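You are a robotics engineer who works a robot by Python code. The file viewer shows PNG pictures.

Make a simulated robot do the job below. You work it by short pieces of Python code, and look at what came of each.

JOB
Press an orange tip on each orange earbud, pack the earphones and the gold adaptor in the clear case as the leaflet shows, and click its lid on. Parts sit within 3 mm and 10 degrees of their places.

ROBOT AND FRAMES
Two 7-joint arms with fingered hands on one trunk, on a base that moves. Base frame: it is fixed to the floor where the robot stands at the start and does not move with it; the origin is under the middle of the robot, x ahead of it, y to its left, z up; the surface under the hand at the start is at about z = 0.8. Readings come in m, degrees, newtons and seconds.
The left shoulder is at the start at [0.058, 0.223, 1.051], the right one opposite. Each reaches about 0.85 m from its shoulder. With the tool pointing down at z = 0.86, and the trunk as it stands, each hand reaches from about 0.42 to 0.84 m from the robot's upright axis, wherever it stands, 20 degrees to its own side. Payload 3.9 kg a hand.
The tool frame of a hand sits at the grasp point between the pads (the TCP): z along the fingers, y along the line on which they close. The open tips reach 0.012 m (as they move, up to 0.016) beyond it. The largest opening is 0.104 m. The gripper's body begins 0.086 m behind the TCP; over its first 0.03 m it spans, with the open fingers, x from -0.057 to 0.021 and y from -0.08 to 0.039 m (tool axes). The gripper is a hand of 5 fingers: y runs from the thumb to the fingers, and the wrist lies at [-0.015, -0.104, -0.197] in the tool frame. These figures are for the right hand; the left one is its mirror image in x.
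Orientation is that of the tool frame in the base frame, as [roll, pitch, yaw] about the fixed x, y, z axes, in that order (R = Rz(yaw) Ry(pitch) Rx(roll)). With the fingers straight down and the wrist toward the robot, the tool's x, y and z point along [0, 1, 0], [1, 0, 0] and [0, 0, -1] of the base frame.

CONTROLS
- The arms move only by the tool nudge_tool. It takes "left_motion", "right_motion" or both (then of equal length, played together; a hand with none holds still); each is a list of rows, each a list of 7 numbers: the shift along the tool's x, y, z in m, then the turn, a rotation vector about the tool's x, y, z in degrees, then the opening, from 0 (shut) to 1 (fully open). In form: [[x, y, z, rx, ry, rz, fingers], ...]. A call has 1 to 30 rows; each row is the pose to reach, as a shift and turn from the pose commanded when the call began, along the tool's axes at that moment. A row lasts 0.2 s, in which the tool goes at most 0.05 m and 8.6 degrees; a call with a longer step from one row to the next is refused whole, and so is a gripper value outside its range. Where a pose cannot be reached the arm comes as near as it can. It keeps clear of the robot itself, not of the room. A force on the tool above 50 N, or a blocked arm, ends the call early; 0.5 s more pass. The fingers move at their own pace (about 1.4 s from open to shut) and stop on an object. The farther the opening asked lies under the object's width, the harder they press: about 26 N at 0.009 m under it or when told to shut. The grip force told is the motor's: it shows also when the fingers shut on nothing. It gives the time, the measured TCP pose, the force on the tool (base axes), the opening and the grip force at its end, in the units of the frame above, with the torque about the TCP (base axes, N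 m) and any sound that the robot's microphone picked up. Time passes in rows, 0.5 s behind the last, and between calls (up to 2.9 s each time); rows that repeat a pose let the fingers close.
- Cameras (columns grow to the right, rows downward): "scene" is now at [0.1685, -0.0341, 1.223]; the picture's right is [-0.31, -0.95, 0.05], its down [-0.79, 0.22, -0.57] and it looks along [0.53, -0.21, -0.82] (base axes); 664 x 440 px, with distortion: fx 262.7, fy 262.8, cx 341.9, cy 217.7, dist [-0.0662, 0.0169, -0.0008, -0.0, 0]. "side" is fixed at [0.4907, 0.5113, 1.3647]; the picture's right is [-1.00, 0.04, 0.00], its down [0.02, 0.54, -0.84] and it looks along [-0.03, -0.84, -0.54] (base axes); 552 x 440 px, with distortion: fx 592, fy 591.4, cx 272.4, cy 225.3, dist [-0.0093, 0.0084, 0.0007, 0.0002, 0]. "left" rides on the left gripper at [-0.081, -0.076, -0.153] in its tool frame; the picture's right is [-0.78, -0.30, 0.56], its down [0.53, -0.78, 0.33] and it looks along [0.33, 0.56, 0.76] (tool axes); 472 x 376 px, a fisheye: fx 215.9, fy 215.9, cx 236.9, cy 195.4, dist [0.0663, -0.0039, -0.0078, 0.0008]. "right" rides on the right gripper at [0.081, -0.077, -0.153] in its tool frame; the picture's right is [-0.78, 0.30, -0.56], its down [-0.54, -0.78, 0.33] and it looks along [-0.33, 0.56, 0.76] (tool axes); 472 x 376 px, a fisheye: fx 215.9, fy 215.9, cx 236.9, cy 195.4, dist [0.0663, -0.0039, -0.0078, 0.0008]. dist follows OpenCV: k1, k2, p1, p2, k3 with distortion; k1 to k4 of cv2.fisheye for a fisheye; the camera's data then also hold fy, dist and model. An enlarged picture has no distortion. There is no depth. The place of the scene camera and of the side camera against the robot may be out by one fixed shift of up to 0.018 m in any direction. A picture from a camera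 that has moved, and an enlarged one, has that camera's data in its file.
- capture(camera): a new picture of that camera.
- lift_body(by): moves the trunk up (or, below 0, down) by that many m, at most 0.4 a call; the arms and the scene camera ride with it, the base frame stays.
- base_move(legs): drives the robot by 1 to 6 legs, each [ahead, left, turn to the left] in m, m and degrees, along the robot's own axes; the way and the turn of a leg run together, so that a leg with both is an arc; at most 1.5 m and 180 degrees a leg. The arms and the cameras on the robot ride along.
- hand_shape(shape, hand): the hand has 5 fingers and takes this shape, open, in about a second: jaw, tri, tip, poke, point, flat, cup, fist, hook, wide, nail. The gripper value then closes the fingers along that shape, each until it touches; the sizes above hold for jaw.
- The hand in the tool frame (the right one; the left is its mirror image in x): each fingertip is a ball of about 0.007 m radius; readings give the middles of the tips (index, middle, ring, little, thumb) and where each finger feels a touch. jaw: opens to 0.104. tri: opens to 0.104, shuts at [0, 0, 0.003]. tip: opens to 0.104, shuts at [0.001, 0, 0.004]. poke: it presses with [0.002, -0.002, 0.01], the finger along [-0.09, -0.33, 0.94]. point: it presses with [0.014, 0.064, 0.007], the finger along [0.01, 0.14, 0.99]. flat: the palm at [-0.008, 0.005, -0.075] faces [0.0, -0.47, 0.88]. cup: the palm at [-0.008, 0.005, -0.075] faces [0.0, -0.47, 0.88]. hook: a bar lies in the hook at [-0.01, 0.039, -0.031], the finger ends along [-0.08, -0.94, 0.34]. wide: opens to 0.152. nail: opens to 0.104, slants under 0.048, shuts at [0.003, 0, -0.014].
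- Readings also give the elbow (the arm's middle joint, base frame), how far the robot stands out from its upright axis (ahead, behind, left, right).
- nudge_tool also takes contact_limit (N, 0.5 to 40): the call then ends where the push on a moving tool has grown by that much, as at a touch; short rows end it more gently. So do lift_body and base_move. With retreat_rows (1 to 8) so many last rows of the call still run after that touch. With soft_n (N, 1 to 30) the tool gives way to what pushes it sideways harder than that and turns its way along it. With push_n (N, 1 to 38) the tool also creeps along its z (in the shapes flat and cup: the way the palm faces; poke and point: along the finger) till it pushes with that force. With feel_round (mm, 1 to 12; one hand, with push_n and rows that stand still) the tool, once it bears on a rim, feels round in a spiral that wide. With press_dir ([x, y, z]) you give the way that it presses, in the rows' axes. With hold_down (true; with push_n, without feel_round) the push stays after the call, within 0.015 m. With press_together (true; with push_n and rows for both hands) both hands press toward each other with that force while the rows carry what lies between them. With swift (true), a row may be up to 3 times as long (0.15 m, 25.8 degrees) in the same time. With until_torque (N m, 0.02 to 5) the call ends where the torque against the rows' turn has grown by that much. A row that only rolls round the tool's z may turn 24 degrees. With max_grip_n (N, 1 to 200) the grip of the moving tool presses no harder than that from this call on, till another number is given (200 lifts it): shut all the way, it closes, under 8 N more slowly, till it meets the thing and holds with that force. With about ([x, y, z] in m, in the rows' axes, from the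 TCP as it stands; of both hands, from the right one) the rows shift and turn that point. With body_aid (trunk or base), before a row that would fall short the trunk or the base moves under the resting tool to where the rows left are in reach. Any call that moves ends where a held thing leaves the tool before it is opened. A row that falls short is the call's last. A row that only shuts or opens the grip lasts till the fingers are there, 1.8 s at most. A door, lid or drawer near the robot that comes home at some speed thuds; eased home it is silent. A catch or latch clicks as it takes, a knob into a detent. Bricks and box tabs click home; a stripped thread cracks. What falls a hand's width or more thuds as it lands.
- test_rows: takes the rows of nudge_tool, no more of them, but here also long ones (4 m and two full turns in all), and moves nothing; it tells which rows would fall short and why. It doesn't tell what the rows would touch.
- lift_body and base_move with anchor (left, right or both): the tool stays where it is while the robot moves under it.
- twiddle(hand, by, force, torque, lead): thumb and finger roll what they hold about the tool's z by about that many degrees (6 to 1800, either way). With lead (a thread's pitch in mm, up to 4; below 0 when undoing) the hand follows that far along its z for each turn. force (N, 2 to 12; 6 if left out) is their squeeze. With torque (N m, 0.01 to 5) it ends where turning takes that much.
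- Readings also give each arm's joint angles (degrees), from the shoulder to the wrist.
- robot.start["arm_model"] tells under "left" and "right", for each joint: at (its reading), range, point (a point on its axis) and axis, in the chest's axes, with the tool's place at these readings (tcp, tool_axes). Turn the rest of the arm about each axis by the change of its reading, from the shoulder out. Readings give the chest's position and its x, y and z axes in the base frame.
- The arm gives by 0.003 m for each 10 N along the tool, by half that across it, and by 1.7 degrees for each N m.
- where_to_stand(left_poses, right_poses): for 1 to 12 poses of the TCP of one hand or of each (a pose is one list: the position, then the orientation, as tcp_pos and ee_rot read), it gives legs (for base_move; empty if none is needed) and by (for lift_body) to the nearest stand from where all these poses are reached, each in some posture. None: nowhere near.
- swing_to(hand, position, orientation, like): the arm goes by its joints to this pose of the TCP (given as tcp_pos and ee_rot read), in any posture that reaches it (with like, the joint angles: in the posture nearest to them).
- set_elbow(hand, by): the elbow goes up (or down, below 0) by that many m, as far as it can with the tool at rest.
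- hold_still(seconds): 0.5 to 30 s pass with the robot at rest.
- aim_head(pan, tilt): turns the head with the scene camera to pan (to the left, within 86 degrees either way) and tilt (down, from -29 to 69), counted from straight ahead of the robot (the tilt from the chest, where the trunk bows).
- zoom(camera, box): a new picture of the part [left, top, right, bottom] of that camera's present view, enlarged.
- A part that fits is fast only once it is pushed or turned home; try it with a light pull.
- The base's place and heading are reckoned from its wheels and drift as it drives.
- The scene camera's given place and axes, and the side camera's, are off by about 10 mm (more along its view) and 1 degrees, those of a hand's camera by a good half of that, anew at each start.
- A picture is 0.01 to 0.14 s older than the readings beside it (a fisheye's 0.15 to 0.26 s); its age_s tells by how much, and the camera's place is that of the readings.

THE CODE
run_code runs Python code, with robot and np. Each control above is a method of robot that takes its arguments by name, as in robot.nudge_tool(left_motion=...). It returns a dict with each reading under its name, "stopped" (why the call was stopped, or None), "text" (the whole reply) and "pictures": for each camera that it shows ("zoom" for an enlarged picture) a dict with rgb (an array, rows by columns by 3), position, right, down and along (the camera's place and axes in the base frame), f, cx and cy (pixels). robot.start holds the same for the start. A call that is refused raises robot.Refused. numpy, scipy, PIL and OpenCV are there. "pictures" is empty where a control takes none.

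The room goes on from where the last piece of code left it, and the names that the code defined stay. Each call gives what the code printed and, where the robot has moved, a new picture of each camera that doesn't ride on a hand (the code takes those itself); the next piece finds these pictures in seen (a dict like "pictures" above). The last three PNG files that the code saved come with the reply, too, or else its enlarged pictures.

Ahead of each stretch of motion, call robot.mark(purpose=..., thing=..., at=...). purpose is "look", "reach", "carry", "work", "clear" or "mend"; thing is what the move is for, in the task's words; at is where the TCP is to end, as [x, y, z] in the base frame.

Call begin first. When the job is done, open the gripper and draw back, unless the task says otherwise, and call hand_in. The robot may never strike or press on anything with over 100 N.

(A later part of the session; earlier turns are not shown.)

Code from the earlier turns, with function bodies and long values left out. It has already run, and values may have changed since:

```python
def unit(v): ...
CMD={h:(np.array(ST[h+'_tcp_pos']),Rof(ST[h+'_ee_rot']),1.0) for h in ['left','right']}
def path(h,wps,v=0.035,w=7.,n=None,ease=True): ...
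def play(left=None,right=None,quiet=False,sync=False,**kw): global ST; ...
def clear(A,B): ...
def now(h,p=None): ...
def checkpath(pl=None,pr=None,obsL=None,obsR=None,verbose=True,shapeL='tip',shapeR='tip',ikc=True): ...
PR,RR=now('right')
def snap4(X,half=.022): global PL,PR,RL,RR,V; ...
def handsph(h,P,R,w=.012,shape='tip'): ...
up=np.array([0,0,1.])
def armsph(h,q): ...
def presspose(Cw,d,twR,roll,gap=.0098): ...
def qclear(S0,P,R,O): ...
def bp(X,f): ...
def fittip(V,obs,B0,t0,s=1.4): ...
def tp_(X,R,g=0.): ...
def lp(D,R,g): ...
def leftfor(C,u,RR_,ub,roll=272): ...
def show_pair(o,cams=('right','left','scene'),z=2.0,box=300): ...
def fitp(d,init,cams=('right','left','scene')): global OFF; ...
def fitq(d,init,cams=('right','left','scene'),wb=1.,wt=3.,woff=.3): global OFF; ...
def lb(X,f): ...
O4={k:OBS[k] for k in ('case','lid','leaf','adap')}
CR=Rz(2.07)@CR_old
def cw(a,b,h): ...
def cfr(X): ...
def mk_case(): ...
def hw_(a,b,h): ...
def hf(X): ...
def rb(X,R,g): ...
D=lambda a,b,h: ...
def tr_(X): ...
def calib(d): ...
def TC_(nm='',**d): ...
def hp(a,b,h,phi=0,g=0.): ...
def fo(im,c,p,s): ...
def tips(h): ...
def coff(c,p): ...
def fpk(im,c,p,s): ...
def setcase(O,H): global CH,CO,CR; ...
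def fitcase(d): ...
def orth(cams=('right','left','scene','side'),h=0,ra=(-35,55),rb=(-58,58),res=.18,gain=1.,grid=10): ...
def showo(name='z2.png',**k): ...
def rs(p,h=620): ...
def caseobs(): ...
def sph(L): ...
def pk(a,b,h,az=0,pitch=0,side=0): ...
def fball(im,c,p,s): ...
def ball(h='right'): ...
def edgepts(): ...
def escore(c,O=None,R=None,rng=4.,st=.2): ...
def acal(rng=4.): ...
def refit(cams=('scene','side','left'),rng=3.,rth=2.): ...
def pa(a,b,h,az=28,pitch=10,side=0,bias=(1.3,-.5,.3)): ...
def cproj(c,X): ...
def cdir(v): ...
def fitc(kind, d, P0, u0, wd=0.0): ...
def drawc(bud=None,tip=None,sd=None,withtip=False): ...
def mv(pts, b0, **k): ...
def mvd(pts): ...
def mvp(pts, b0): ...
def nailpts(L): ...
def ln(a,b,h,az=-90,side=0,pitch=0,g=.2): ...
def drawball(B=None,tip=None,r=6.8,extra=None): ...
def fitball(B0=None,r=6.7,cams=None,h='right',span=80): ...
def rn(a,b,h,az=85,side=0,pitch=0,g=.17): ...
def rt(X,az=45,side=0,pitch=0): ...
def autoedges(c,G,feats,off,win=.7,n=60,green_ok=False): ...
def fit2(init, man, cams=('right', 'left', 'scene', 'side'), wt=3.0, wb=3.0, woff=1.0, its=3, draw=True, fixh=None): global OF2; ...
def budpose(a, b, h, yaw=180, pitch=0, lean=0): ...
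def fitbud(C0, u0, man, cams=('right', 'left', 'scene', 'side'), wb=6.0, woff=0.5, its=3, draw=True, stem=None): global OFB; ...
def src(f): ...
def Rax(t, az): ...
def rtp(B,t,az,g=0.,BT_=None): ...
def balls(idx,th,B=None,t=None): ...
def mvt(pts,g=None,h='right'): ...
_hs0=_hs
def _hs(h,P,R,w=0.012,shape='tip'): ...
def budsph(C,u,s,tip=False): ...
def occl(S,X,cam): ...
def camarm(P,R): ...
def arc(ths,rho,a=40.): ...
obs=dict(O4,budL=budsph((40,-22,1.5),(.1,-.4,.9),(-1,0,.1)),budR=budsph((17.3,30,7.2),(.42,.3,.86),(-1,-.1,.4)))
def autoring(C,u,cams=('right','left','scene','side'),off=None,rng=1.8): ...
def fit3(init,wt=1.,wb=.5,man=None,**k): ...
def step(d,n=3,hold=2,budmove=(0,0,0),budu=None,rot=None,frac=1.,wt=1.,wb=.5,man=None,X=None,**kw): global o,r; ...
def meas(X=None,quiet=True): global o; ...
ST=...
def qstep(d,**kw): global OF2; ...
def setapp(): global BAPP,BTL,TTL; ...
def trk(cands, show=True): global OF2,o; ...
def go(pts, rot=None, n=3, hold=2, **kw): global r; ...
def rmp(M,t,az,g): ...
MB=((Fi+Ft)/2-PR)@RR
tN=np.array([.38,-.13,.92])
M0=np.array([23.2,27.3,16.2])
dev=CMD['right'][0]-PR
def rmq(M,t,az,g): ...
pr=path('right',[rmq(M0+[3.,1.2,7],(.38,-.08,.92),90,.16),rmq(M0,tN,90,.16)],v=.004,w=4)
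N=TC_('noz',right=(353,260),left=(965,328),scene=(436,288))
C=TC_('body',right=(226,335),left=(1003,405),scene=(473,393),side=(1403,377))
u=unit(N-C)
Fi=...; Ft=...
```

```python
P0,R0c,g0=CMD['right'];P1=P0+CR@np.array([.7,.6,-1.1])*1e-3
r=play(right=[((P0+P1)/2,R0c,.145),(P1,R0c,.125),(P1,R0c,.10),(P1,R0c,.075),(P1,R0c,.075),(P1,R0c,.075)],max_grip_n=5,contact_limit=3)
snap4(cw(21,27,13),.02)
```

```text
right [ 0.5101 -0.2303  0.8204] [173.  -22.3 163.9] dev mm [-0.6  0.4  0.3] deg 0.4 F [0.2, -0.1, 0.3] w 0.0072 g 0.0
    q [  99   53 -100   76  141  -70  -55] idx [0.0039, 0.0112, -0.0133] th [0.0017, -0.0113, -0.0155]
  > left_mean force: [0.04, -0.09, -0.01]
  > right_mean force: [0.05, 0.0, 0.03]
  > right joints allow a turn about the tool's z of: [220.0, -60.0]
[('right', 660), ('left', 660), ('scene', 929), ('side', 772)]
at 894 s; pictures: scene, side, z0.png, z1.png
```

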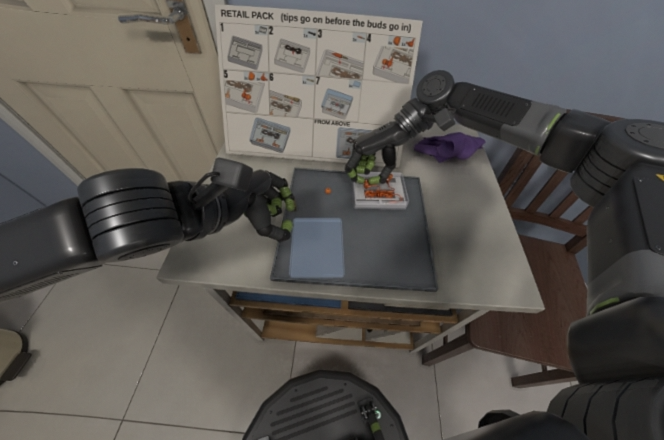

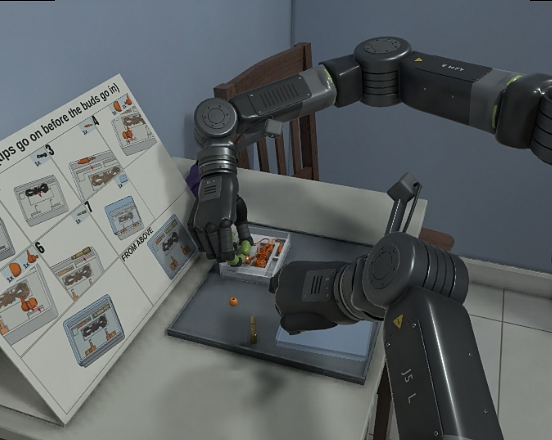

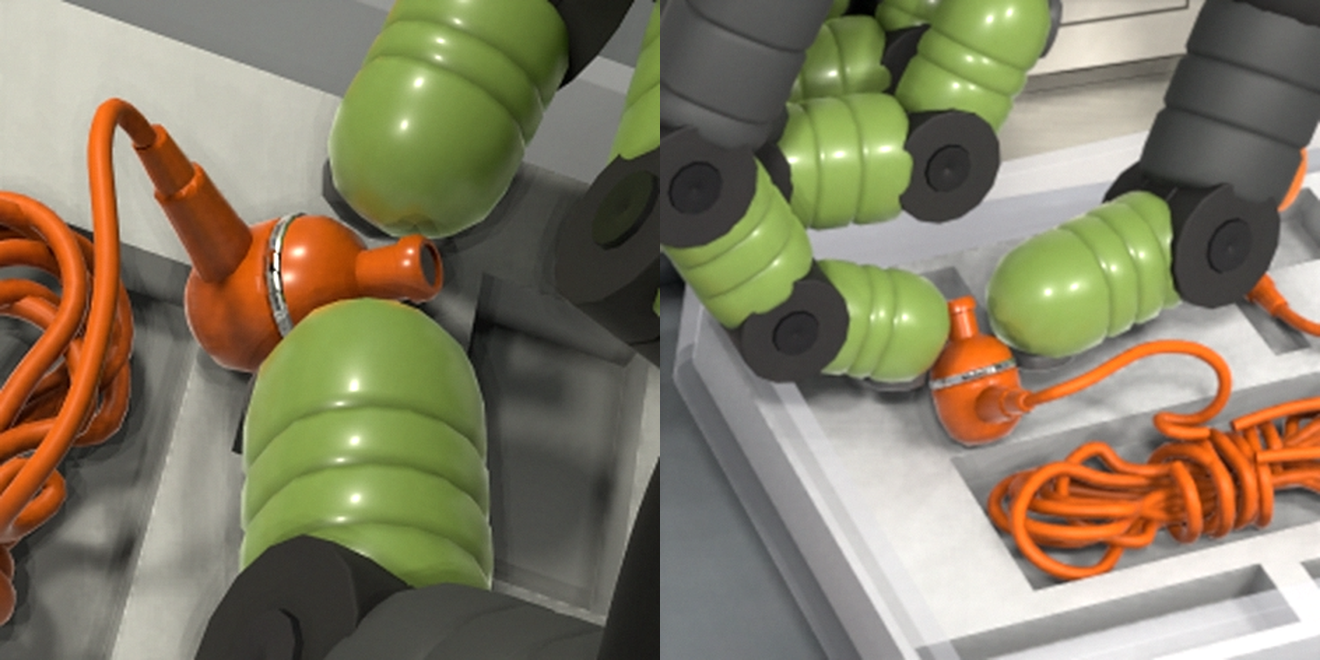

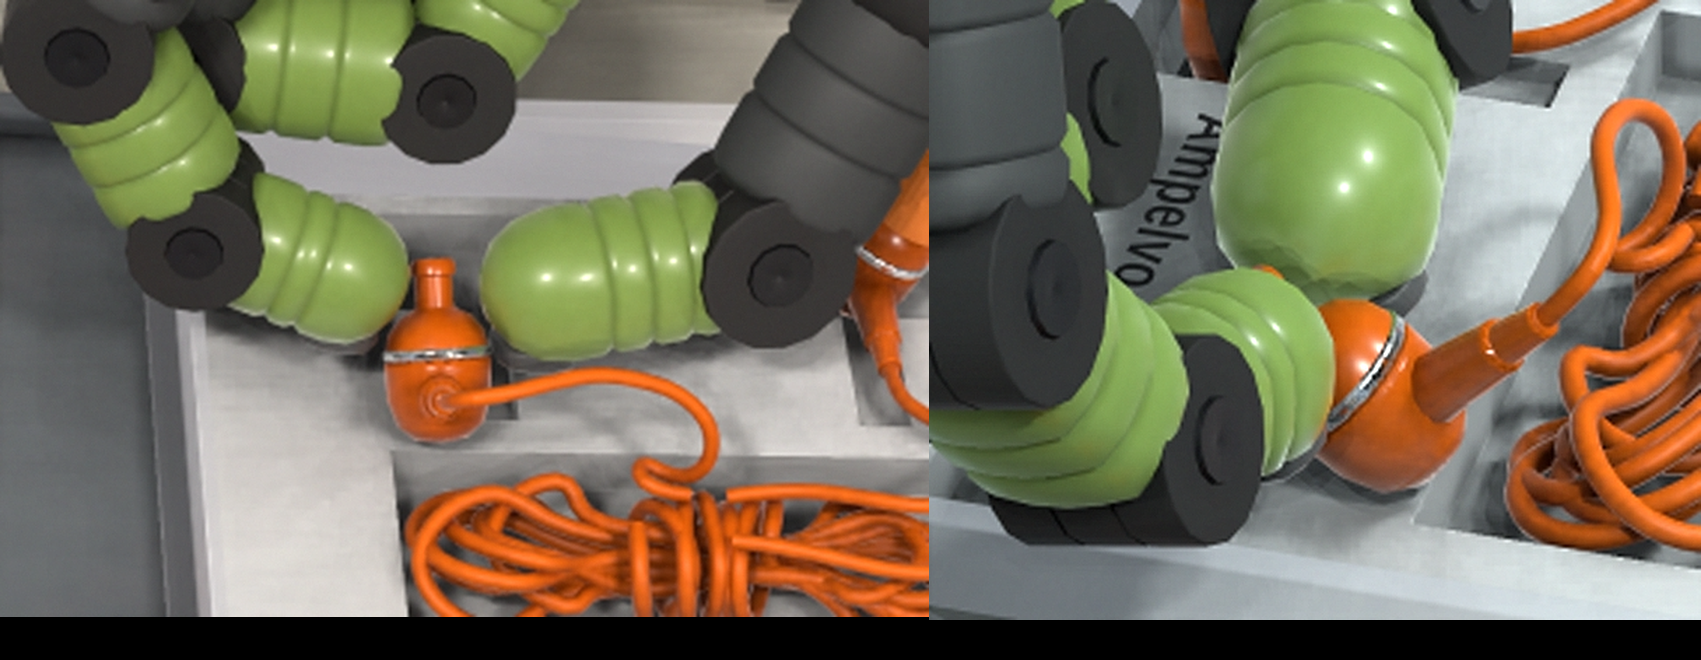

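```python
N=TC_('noz',right=(431,264),left=(961,300),scene=(433,260))
C=TC_('body',right=(274,290),left=(976,390),scene=(437,375),side=(1385,396))
u=unit(N-C);print((u@CR).round(3),np.linalg.norm(N-C))
Fi,Ft=balls(dict(right=(426,140),left=(887,320),scene=(337,272),side=(1247,365)),dict(right=(365,420),left=(1053,293),scene=(560,282),side=(1327,198)),N-u*.0018,u)
print('middle',cfr((Fi+Ft)/2),'lip',cfr(N-u*.0018))
TC_('stem end',right=(148,140),left=(1028,400),scene=(455,400),side=(1543,320))
```

```text
noz [25.1 28.7 15.8] [ 0.2 -0.1  0.1 -0.   0.1  0.2]
body [16.2 28.2  7.4] [ 0.6 -0.4  0.8  0.3 -0.2  0.5 -0.5 -0.2]
[0.732 0.036 0.68 ] 0.012285618751197954
idx [22.9 39.2 16.3] [ 0.5 -0.6  1.1  0.6 -0.1  0.1 -0.8  0.1]
th [23.4 15.7 14.6] [ 0.4  0.   0.4  0.3 -0.4  0.2 -0.  -0.3]
in tool idx [  2.7   9.4 -13.5] th [  1.6 -14.2 -15.1] span 23.6
tip base from the balls' middle, tool axes [-0.9  1.1  0.7] hole [-4.6  2.4 -7.1] line in tool [0.047 0.997 0.065]
middle [23.2 27.4 15.4] lip [23.8 28.6 14.5]
stem end [ 3.7 29.6 17.4] [ 0.5  0.2  0.6  0.1 -0.9  0.4  0.  -0.4]
at 894 s; pictures: none, as the robot has not moved
```

```python
P0,R0c,g0=CMD['right'];P1=P0+CR@np.array([.6,1.0,-.8])*1e-3
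r=play(right=[(P1,R0c,g0),(P1,R0c,g0)]+[(P1,R0c,0.)]*5,max_grip_n=5)
snap4(cw(21,28,13),.02)
```

```text
right [ 0.512  -0.2298  0.8208] [172.8 -22.3 163.9] dev mm [0.4 0.1 1.5] deg 0.3 F [1.2, -0.2, 1.1] w 0.0038 g 5.1
    q [ 99  53 -99  76 141 -70 -56] idx [0.0036, 0.0084, -0.0141] th [0.0031, -0.0081, -0.0163]
  > left_mean force: [0.11, 0.12, 0.1]
  > right_mean force: [0.66, 0.07, 1.78]
  > right_touch: [[0.0071, 0.003, -0.0079], -, -, -, [0.0076, -0.0042, -0.0098]]
  > right joints allow a turn about the tool's z of: [220.0, -60.0]
[('right', 660), ('left', 660), ('scene', 929), ('side', 772)]
at 896 s; pictures: scene, side, z0.png, z1.png
```

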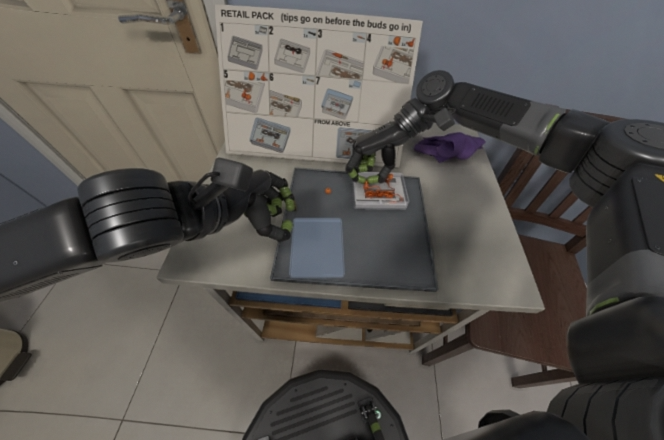

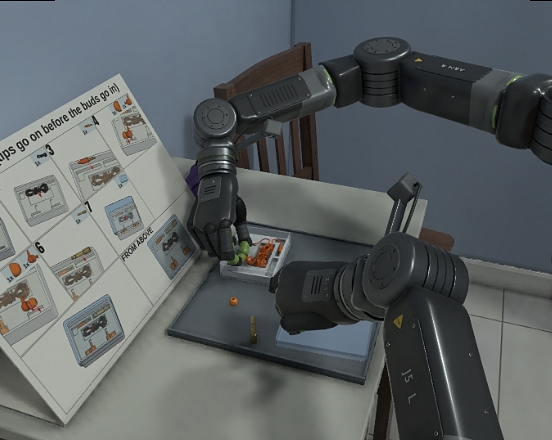

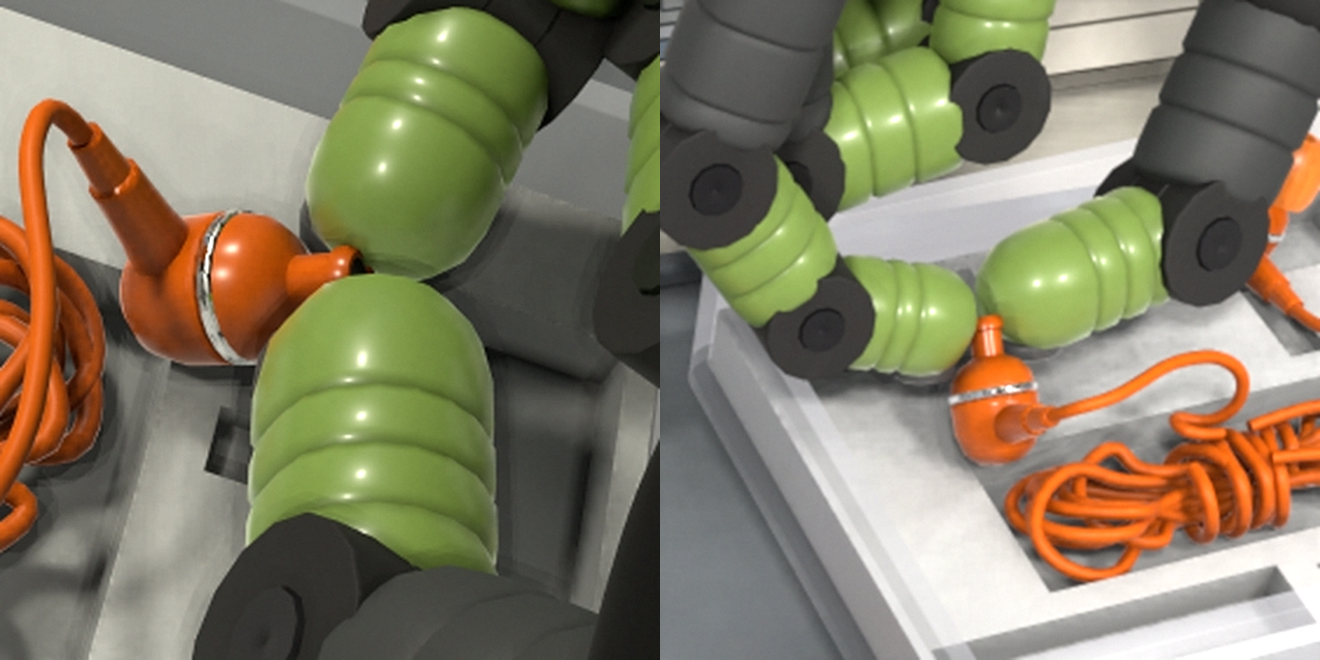

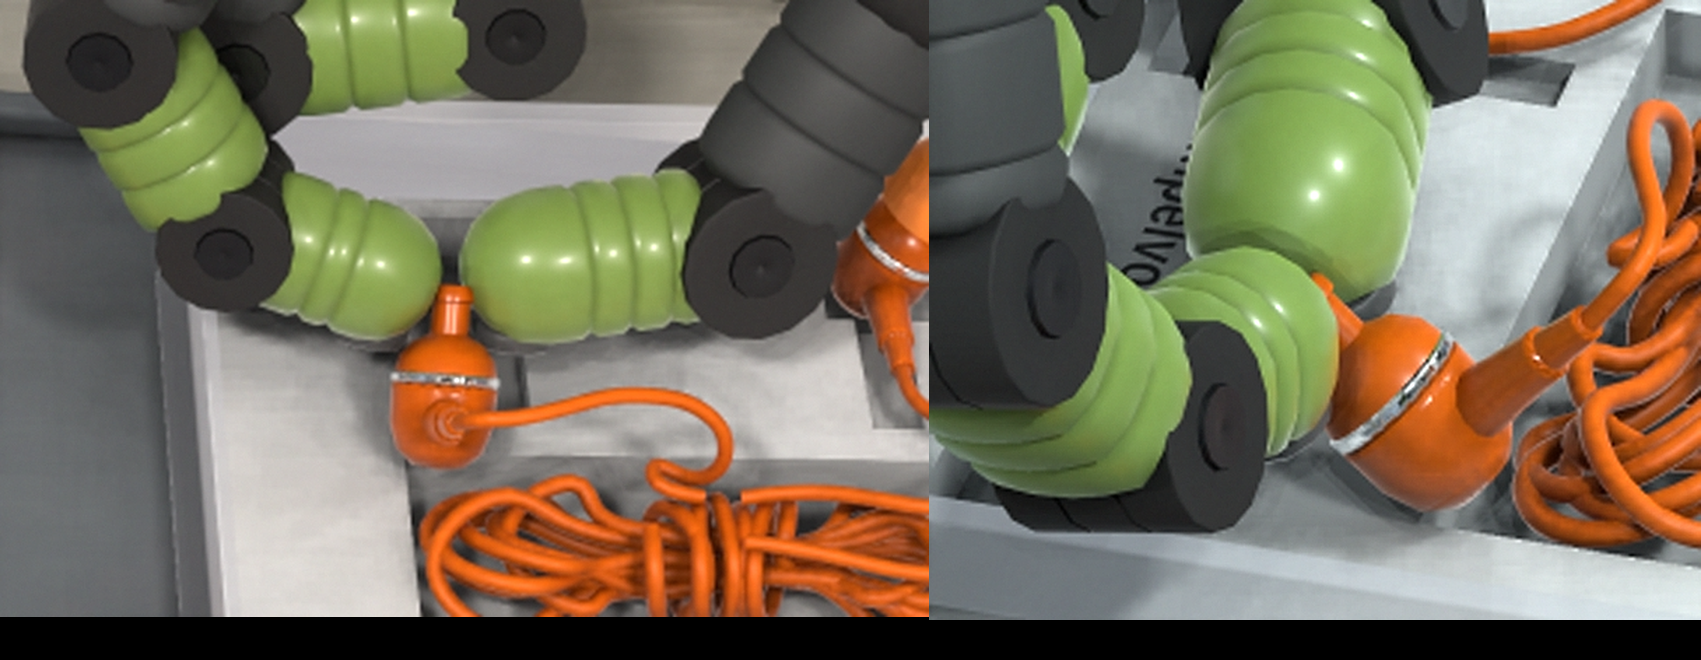

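```python
N=TC_('noz',right=(362,272),left=(990,317),scene=(455,287))
C=TC_('body',right=(207,288),left=(993,408),scene=(443,401),side=(1420,413))
u=unit(N-C);print((u@CR).round(3),np.linalg.norm(N-C))
Fi,Ft=balls(dict(right=(404,180),left=(917,316),scene=(373,273),side=(1243,348)),dict(right=(372,395),left=(1041,283),scene=(538,267),side=(1298,200)),N-u*.001,u)
print('middle',cfr((Fi+Ft)/2),'lip',cfr(N-u*.001))
for x in ([0.0071, 0.003, -0.0079],[0.0076, -0.0042, -0.0098]):
    X=(Fi+Ft)/2+RR@(np.array(x)-np.array([.0033,0,-.0152]));print(cfr(X),'u',round((X-C)@u*1e3,1),'r',round(np.linalg.norm(np.cross(X-C,u))*1e3,1))
S=handsph('right',*now('right'),.004,'nail');print(clear(S,O4['case']))
print(ST.get('right_wrist_torque'),ST.get('right_mean force'),[k for k in ST])
snap4(cw(15,25,5),.04)
```

```text
noz [21.1 28.  15.8] [ 0.6 -0.2  0.4  0.2 -0.   0.3]
body [12.7 28.9  7. ] [ 1.7 -0.4  1.   0.7 -0.2  0.6  0.2 -0.1]
[ 0.688 -0.081  0.721] 0.0121649331405247
idx [23.1 36.8 16. ] [ 1.1 -0.3  1.   0.7 -0.4  0.   0.1  0.1]
th [24.2 18.9 16. ] [ 1.3 -0.3  0.6  0.6 -0.   0.1  0.3  0.1]
in tool idx [  2.3   6.5 -14.1] th [  1.2 -11.2 -16.7] span 17.9
tip base from the balls' middle, tool axes [ 2.6 -0.1  2.1] hole [-0.6  0.2 -6. ] line in tool [0.06  0.987 0.149]
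middle [23.6 27.9 16. ] lip [20.4 28.  15. ]
[17.5 31.8 11.1] u 6.0 r 3.4
[17.4 24.4 12.2] u 7.4 r 4.0
(np.float64(0.9), 78, 410)
[0.01, 0.03, 0.06] [0.66, 0.07, 1.78] ['stopped', 'text', 'clock', 'left_tcp_pos', 'left_ee_rot', 'left_wrist_force', 'left_mean force', 'left_wrist_torque', 'left_grip_width', 'left_grasp_force', 'left_shape', 'left_fingertips', 'left_joint angles', 'left_elbow', 'right_tcp_pos', 'right_ee_rot', 'right_wrist_force', 'right_mean force', 'right_wrist_torque', 'right_grip_width', 'right_grasp_force', 'right_shape', 'right_fingertips', 'right_touch', 'right_joint angles', 'right_elbow', "right joints allow a turn about the tool's z of", 'trunk travel left (down, up)', 'robot x, y, heading', 'stands out', 'chest position', 'chest axes', 'head pan, tilt', 'pictures']
[('right', 660), ('left', 660), ('scene', 929), ('side', 772)]
at 896 s; pictures: z0.png, z1.png
```

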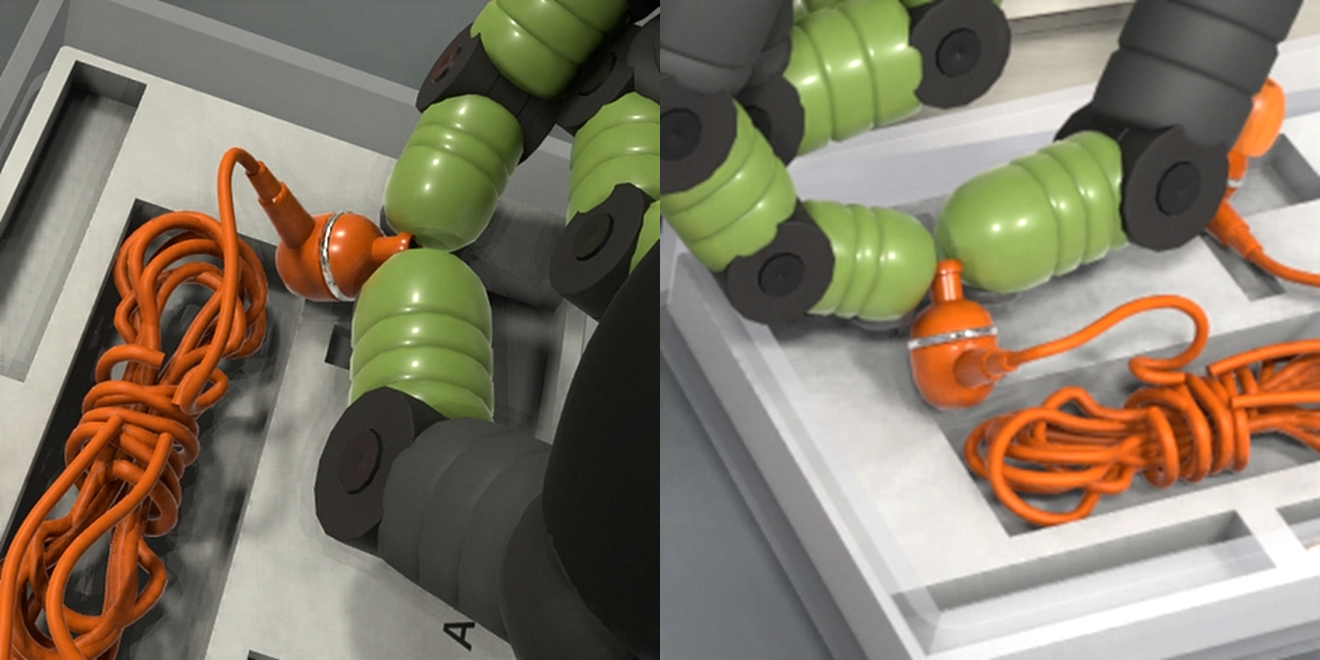

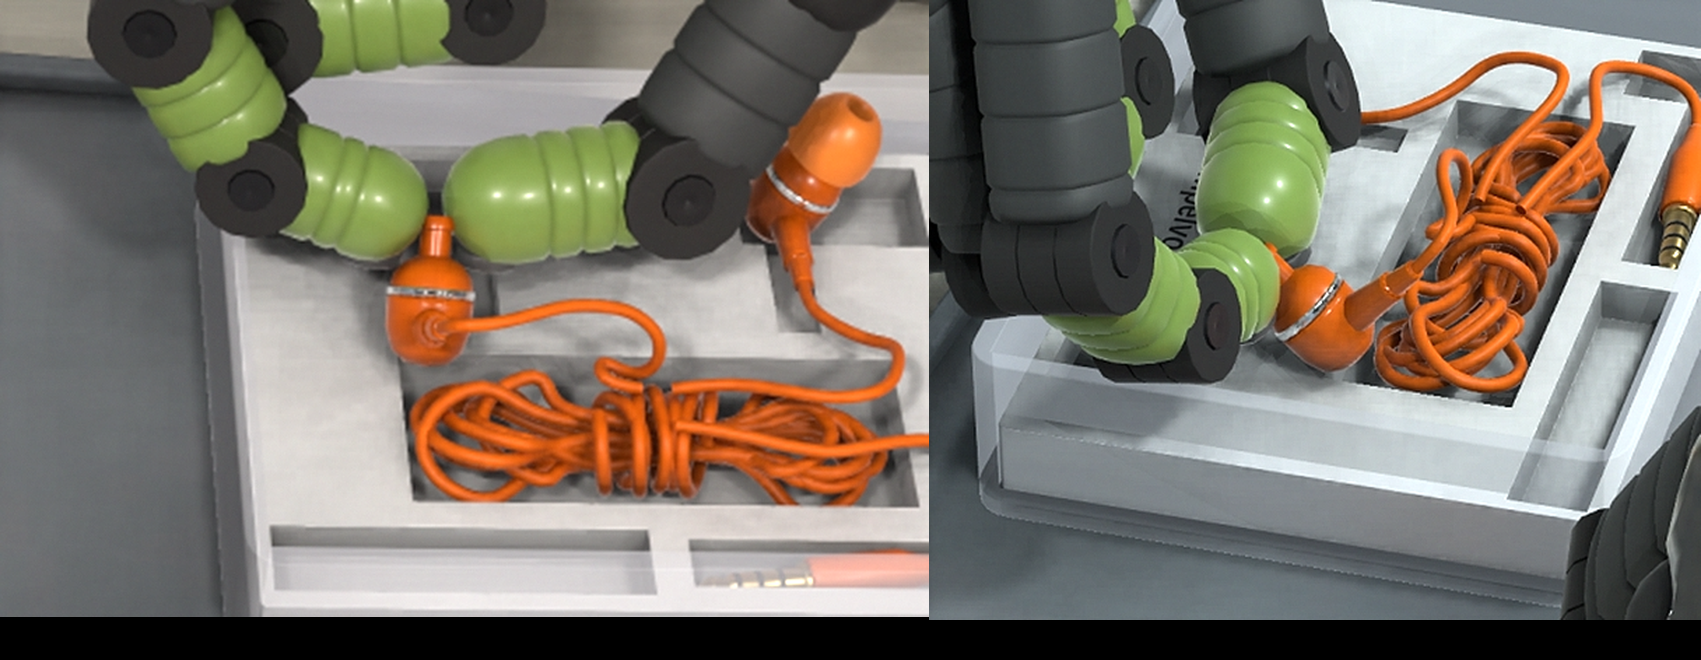

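```python
P0,R0c,_=CMD['right'];P1=P0+CR@np.array([.3,0,1.2])*1e-3
robot.mark(purpose='mend',thing='right earbud, new grip on its nozzle',at=(P0+up*.05).round(4).tolist())
r=play(right=[(P0,R0c,.04),(P0,R0c,.06),(P1,R0c,.09),(P1,R0c,.13),(P1+CR@np.array([1.5,0,3])*1e-3,R0c,.16),(P1+CR@np.array([3,0,8])*1e-3,R0c,.18),(P1+CR@np.array([4,0,15])*1e-3,R0c,.2),(P1+CR@np.array([4,0,15])*1e-3,R0c,.2)])
snap4(cw(17,28,10),.026)
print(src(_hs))
```

```text
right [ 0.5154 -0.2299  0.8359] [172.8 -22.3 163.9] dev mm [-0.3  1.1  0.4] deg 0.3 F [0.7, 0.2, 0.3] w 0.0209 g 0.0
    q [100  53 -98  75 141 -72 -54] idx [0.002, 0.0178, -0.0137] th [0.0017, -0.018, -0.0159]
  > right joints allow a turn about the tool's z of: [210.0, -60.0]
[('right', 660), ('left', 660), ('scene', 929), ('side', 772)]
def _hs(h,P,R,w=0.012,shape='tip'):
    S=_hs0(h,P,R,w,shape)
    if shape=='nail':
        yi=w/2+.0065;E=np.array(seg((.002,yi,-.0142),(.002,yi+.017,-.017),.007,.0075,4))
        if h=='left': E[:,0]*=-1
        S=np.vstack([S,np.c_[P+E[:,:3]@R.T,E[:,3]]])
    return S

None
at 898 s; pictures: scene, side, z0.png, z1.png
```

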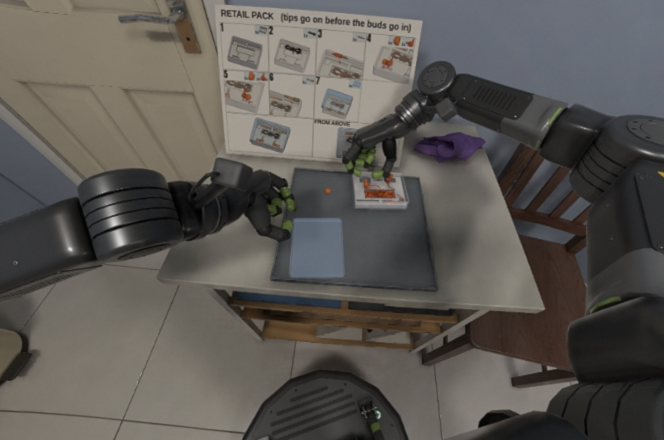

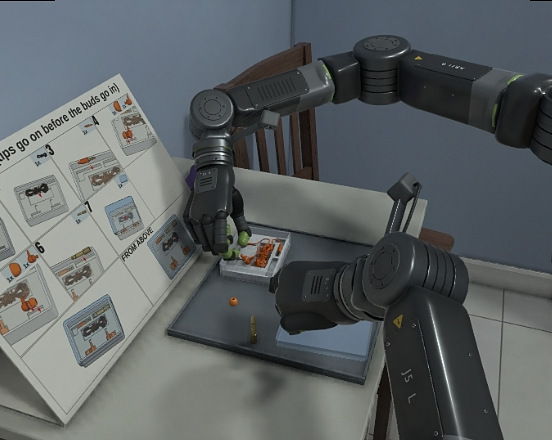

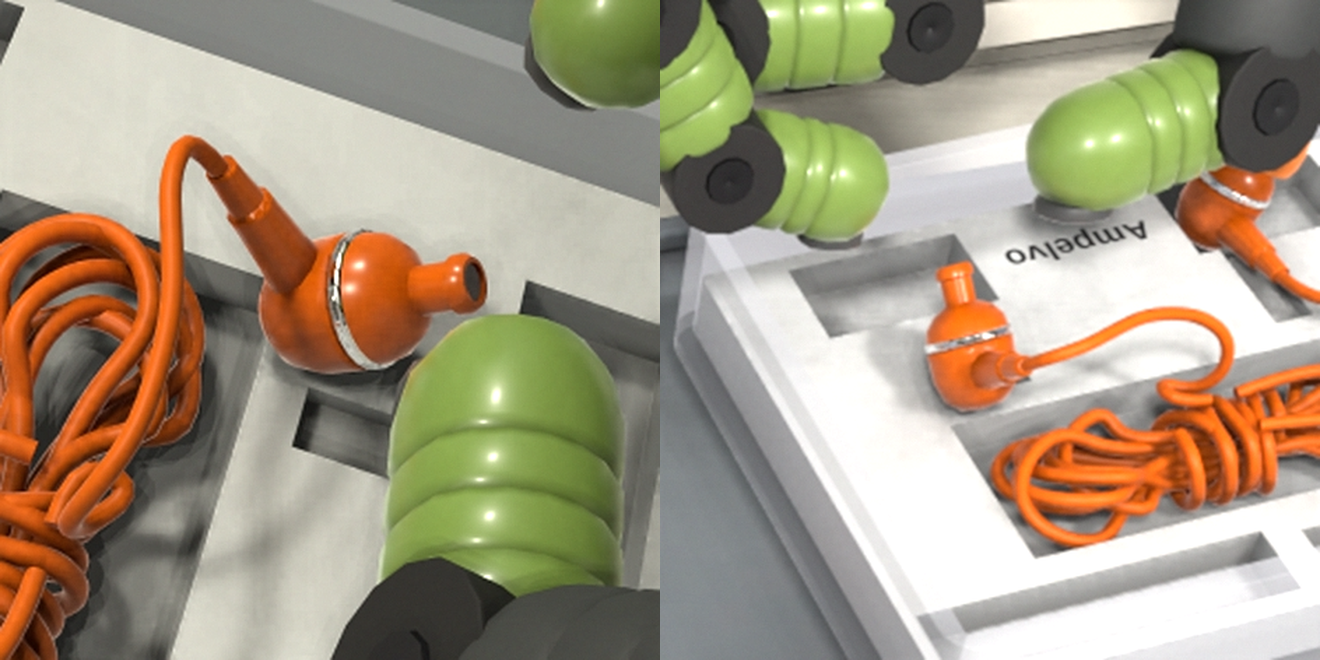

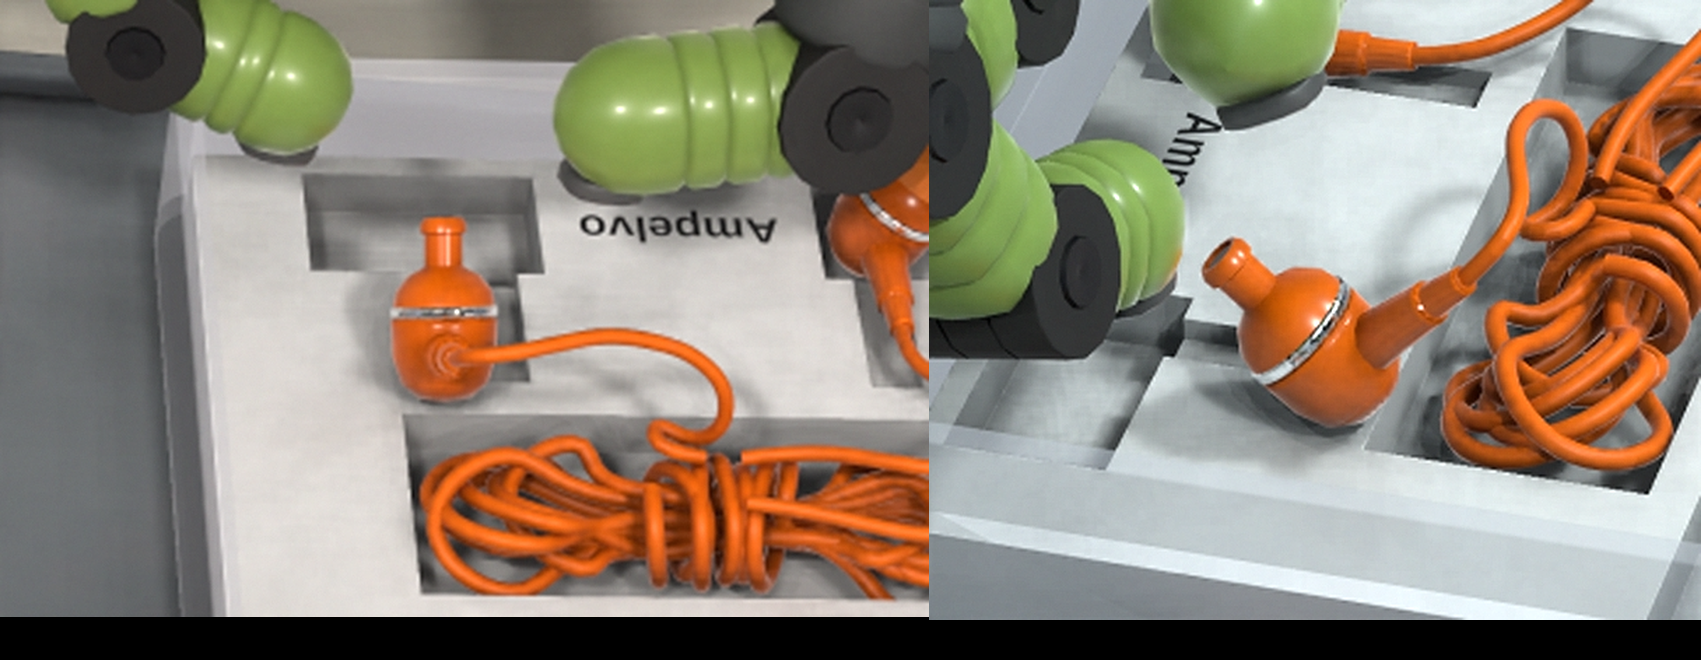

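```python
N=TC_('noz',right=(476,279),left=(954,266),scene=(443,219),side=(1222,257))
C=TC_('body',right=(343,302),left=(970,355),scene=(443,333),side=(1318,347))
u=unit(N-C);print((u@CR).round(3),np.linalg.norm(N-C))
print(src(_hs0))
MT=np.array([.001,0,.004])
def rmt(M,t,az,g): return rtp(M,t,az,g,BT_=MT)
Lp=cfr(N-u*.001)
for t in ((.3,0,.95),(.38,0,.92),(.45,0,.89),(.45,-.1,.89)):
  for az in (85,92):
    P,R,g=rmt(Lp,t,az,0)
    print(t,az,[{k:round(float(clear(handsph('right',P,R,w,'tip'),x)[0]),1) for k,x in obs.items() if k in('case','leaf','budL')} for w in (.016,.004)])
for t in ((0,0,1),(-.1,0,1),(-.2,0,1),(-.2,-.1,1)):
  for az in (82,88):
    print(t,az,[[round(float(clear(handsph('right',*rmt((41,22,hh),t,az,0)[:2],w,'tip'),O4['case'])[0]),1) for w in (.004,.013)] for hh in (12,14)])
```

```text
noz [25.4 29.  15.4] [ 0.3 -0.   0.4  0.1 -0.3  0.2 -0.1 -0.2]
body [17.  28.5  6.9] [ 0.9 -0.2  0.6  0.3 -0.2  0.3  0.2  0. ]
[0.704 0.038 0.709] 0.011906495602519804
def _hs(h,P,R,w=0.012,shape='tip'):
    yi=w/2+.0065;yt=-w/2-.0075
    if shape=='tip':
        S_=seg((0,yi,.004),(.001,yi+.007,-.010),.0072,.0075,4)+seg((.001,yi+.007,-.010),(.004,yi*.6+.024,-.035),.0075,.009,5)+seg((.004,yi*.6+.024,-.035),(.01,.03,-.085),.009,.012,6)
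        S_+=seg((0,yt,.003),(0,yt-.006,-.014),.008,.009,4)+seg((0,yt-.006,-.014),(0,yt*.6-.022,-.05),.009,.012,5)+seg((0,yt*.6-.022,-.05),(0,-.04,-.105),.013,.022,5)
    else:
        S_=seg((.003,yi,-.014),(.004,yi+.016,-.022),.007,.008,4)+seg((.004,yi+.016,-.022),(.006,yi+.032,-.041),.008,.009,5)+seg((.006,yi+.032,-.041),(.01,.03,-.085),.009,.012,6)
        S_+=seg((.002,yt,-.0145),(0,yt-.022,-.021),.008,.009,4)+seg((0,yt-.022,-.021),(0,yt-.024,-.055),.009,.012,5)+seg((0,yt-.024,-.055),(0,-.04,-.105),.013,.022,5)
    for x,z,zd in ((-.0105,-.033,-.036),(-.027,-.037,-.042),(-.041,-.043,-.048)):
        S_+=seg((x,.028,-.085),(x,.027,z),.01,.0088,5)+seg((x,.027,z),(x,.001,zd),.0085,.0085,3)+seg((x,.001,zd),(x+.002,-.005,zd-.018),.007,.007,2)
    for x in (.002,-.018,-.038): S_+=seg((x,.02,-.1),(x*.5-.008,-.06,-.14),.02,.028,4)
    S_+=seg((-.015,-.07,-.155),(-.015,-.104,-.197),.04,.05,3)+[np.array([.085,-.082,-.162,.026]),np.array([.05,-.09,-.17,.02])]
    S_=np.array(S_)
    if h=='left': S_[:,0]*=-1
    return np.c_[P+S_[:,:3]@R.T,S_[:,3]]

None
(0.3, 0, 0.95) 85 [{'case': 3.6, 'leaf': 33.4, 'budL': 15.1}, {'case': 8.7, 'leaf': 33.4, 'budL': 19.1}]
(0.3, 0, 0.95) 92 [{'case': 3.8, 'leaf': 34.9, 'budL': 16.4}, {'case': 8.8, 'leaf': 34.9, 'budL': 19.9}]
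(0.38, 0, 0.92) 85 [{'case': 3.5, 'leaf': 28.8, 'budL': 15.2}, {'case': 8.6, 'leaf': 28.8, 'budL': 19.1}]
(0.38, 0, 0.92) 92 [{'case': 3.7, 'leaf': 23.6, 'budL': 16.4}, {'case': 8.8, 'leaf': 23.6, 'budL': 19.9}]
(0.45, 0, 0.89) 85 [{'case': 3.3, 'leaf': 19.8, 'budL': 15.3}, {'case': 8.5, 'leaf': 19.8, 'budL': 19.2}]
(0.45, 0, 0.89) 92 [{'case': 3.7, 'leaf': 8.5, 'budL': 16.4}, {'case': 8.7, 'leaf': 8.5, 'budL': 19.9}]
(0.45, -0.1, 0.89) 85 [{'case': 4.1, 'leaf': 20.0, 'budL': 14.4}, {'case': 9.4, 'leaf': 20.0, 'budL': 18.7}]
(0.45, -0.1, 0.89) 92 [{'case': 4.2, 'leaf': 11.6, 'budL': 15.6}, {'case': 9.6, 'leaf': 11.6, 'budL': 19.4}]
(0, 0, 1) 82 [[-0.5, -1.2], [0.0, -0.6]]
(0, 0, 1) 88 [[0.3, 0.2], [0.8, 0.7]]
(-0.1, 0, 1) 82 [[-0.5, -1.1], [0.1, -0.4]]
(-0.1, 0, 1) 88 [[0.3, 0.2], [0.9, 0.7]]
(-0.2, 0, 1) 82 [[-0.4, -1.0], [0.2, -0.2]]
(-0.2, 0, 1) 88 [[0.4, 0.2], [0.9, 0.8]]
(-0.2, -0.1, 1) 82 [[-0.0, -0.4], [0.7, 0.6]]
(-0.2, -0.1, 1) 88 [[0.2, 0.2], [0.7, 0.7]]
at 898 s; pictures: none, as the robot has not moved
```

```python
tN=np.array([.42,0,.907]);Lp=cfr(N-u*.001)
e=rmt(Lp+[9,0,31],tN,88,.2)
pr=path('right',[e],v=.012,w=6)
checkpath(None,pr,None,dict(obs),shapeL='nail',shapeR='nail')
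S=handsph('right',e[0],e[1],.104,'tip');print({k:round(float(clear(S,x)[0]),1) for k,x in obs.items()})
robot.mark(purpose='reach',thing='right earbud, by its nozzle',at=rmt(Lp,tN,88,0)[0].round(4).tolist())
r=play(right=pr)
ST=robot.hand_shape(shape='tip',hand='right');CMD['right']=(e[0],e[1],1.)
pr=path('right',[rmt(Lp+[7.5,0,24],tN,88,.3),rmt(Lp+tN*12,tN,88,.14)],n=8)
r=play(right=pr+[pr[-1]]*2)
snap4(cw(10,5,0),.05);refit();snap4(cw(24,29,17),.024)
```

```text
4 rows {'r-case': (20.4, 0), 'r-lid': (105.9, 0), 'r-leaf': (27.9, 0), 'r-adap': (118.6, 0), 'r-budL': (27.1, 0), 'r-budR': (26.9, 0), 'r-low': (39.9, 0), 'r-ikerr': (-0.0, 3), 'r-margin': (26.0, 3), 'r-tab': (133.0, 1), 'hands': (140.0, 0)} {'left': [82, 32, -73, 127, 52, -65, 90], 'right': [91, 47, -74, 68, 123, -89, -42]}
{'case': 31.1, 'lid': 108.4, 'leaf': 29.1, 'adap': 105.0, 'budL': 42.4, 'budR': 44.8}
right [ 0.5244 -0.2377  0.8697] [-178.8  -24.7  161.9] dev mm [-0.6 -0.3  0.6] deg 0.4 F [0.1, -0.5, -0.4] w 0.0209 g 0.1
    q [ 107   48 -102   69  140  -80  -48] idx [0.002, 0.0178, -0.0137] th [0.0017, -0.018, -0.0159]
  > right joints allow a turn about the tool's z of: [190.0, -40.0]
right [ 0.521  -0.2367  0.8495] [-178.8  -24.7  161.9] dev mm [-0.2 -0.4  0.5] deg 0.4 F [0.1, 0.4, -0.3] w 0.0121 g 0.0
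    q [ 105   48 -102   71  139  -78  -49] idx [-0.0002, 0.0143, 0.005] th [-0.0002, -0.0152, 0.0026]
  > left_mean force: [-0.19, 0.09, 0.25]
  > right_mean force: [0.51, -0.04, 0.21]
  > right joints allow a turn about the tool's z of: [190.0, -50.0]
[('right', 660), ('left', 660), ('scene', 929), ('side', 772)]
case moved [-0.21  0.2  -0.02] score 271 CH -16.0
offsets right [ 0.6 -1.8] (59) | left [0.  0.8] (82) | scene [-1.  0.] (97) | side [0. 0.] (84)
[('right', 660), ('left', 660), ('scene', 929), ('side', 772)]
at 904 s; pictures: scene, side, z0.png, z1.png
```

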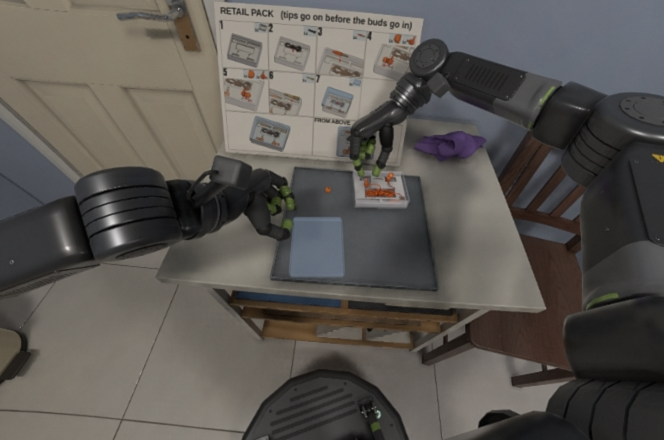

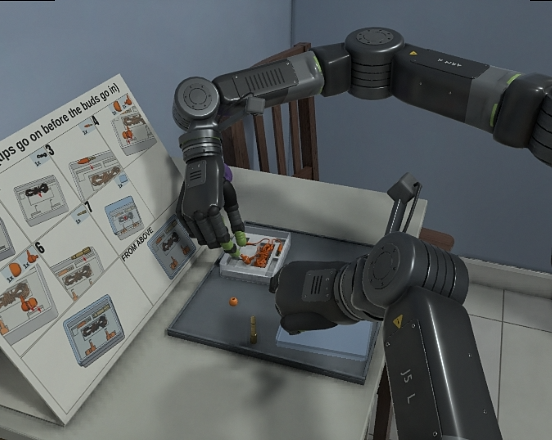

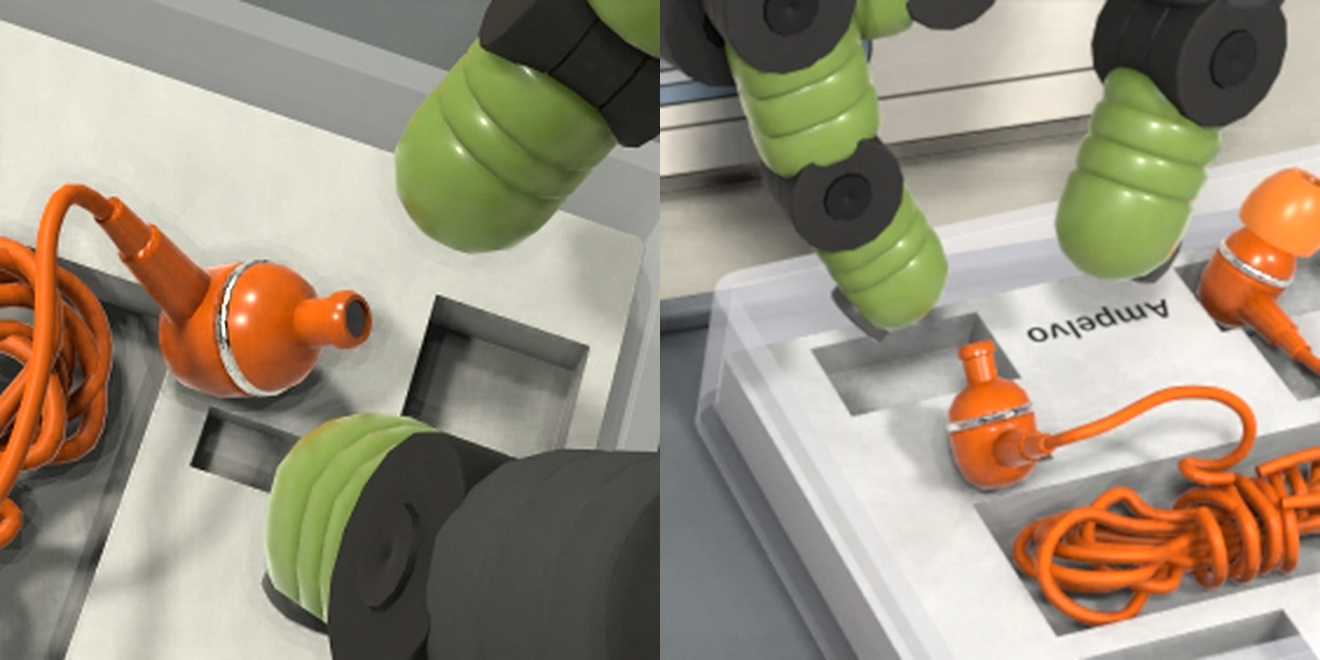

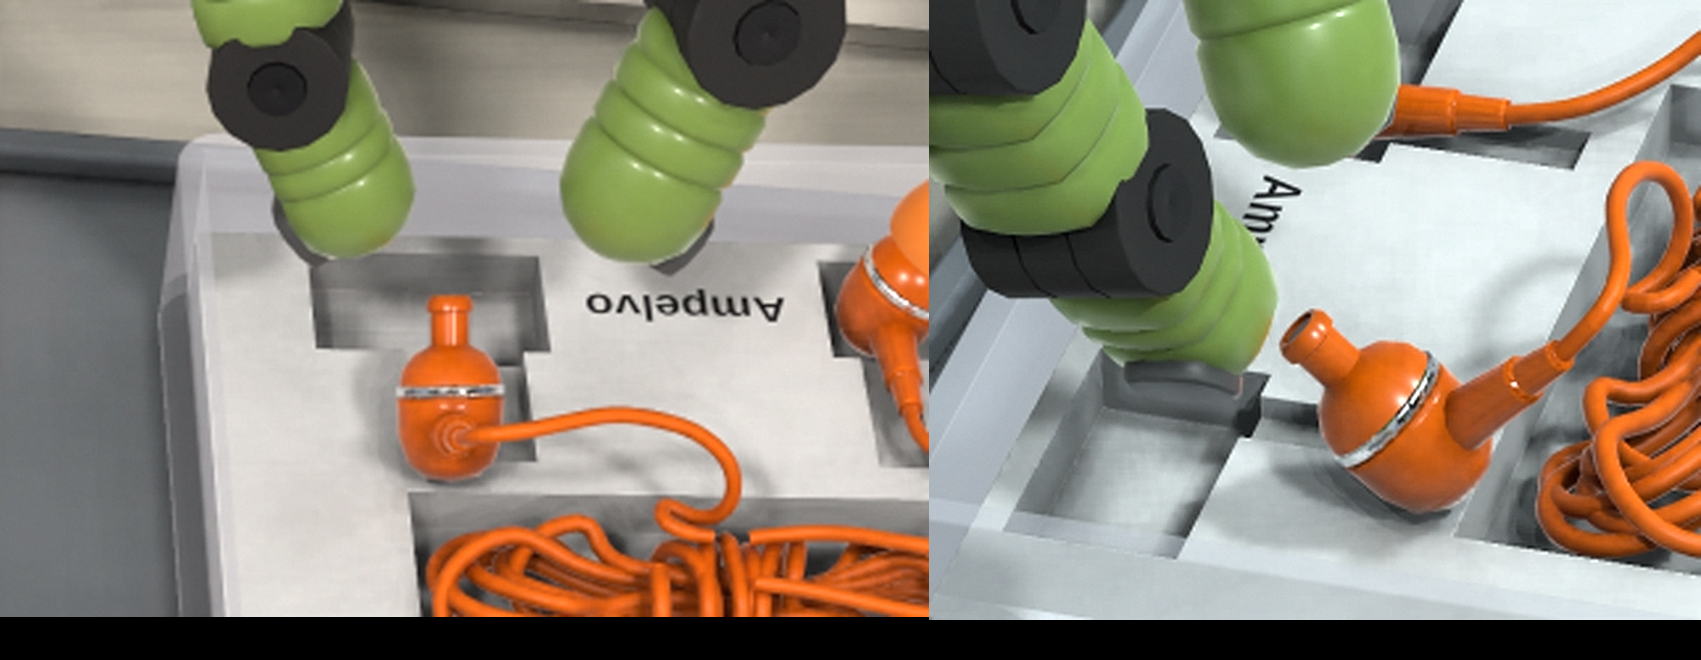

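```python
N=TC_('noz',right=(357,319),left=(976,343),scene=(450,297),side=(1301,329))
C=TC_('body',right=(238,329),left=(993,432),scene=(450,412),side=(1405,425))
u=unit(N-C);print((u@CR).round(3),np.linalg.norm(N-C))
Fi,Ft=balls(dict(right=(473,176),left=(893,275),scene=(351,196),side=(1198,293)),dict(left=(1119,217),scene=(634,188),side=(1299,72)),N-u*.0012,u)
print('middle',cfr((Fi+Ft)/2),'lip',cfr(N-u*.0012))
```

```text
noz [25.9 28.9 15.4] [-0.  -0.1  0.1  0.1 -0.1  0.2 -0.3 -0.2]
body [17.4 28.5  7.2] [ 0.4 -0.2  0.3  0.2 -0.   0.1 -0.  -0.1]
[0.718 0.033 0.696] 0.01186222523453414
idx [30.9 39.9 25.2] [ 0.  -0.4  0.6  0.3  0.1 -0.1 -0.5  0.2]
th [30.8 10.1 27.1] [-1.   0.4  0.7 -0.1  0.3 -0.6]
in tool idx [-1.1 13.   4.2] th [ -1.1 -16.8   2.6] span 29.9
tip base from the balls' middle, tool axes [ 0.6  3.9 12.9] hole [-2.6  4.3  4.8] line in tool [-0.001  0.999  0.053]
middle [30.8 25.  26.2] lip [25.  28.9 14.6]
at 904 s; pictures: none, as the robot has not moved
```

```python
P0,R0c,g0=CMD['right']
W_=[(P0+CR@np.array(d)*1e-3,R0c,g) for d,g in (((-2.5,3,-5),.125),((-5.6,3.7,-11.3),.105))]
pr=path('right',W_,n=5)
r=play(right=pr+[pr[-1]]*2,contact_limit=2.2)
snap4(cw(23,29,13),.018)
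```

```text
right [ 0.5156 -0.2318  0.8388] [-178.8  -24.7  161.9] dev mm [-1.2 -0.6  1.1] deg 0.4 F [-0.2, 0.0, -0.2] w 0.0086 g 0.1
    q [ 104   48 -102   72  138  -76  -49] idx [0.0012, 0.0117, 0.0044] th [-0.0004, -0.0136, 0.0034]
  > left_mean force: [-0.11, 0.02, -0.16]
  > right_mean force: [0.06, 0.53, 0.21]
  > right joints allow a turn about the tool's z of: [200.0, -50.0]
[('right', 660), ('left', 660), ('scene', 929), ('side', 772)]
at 905 s; pictures: scene, side, z0.png, z1.png
```

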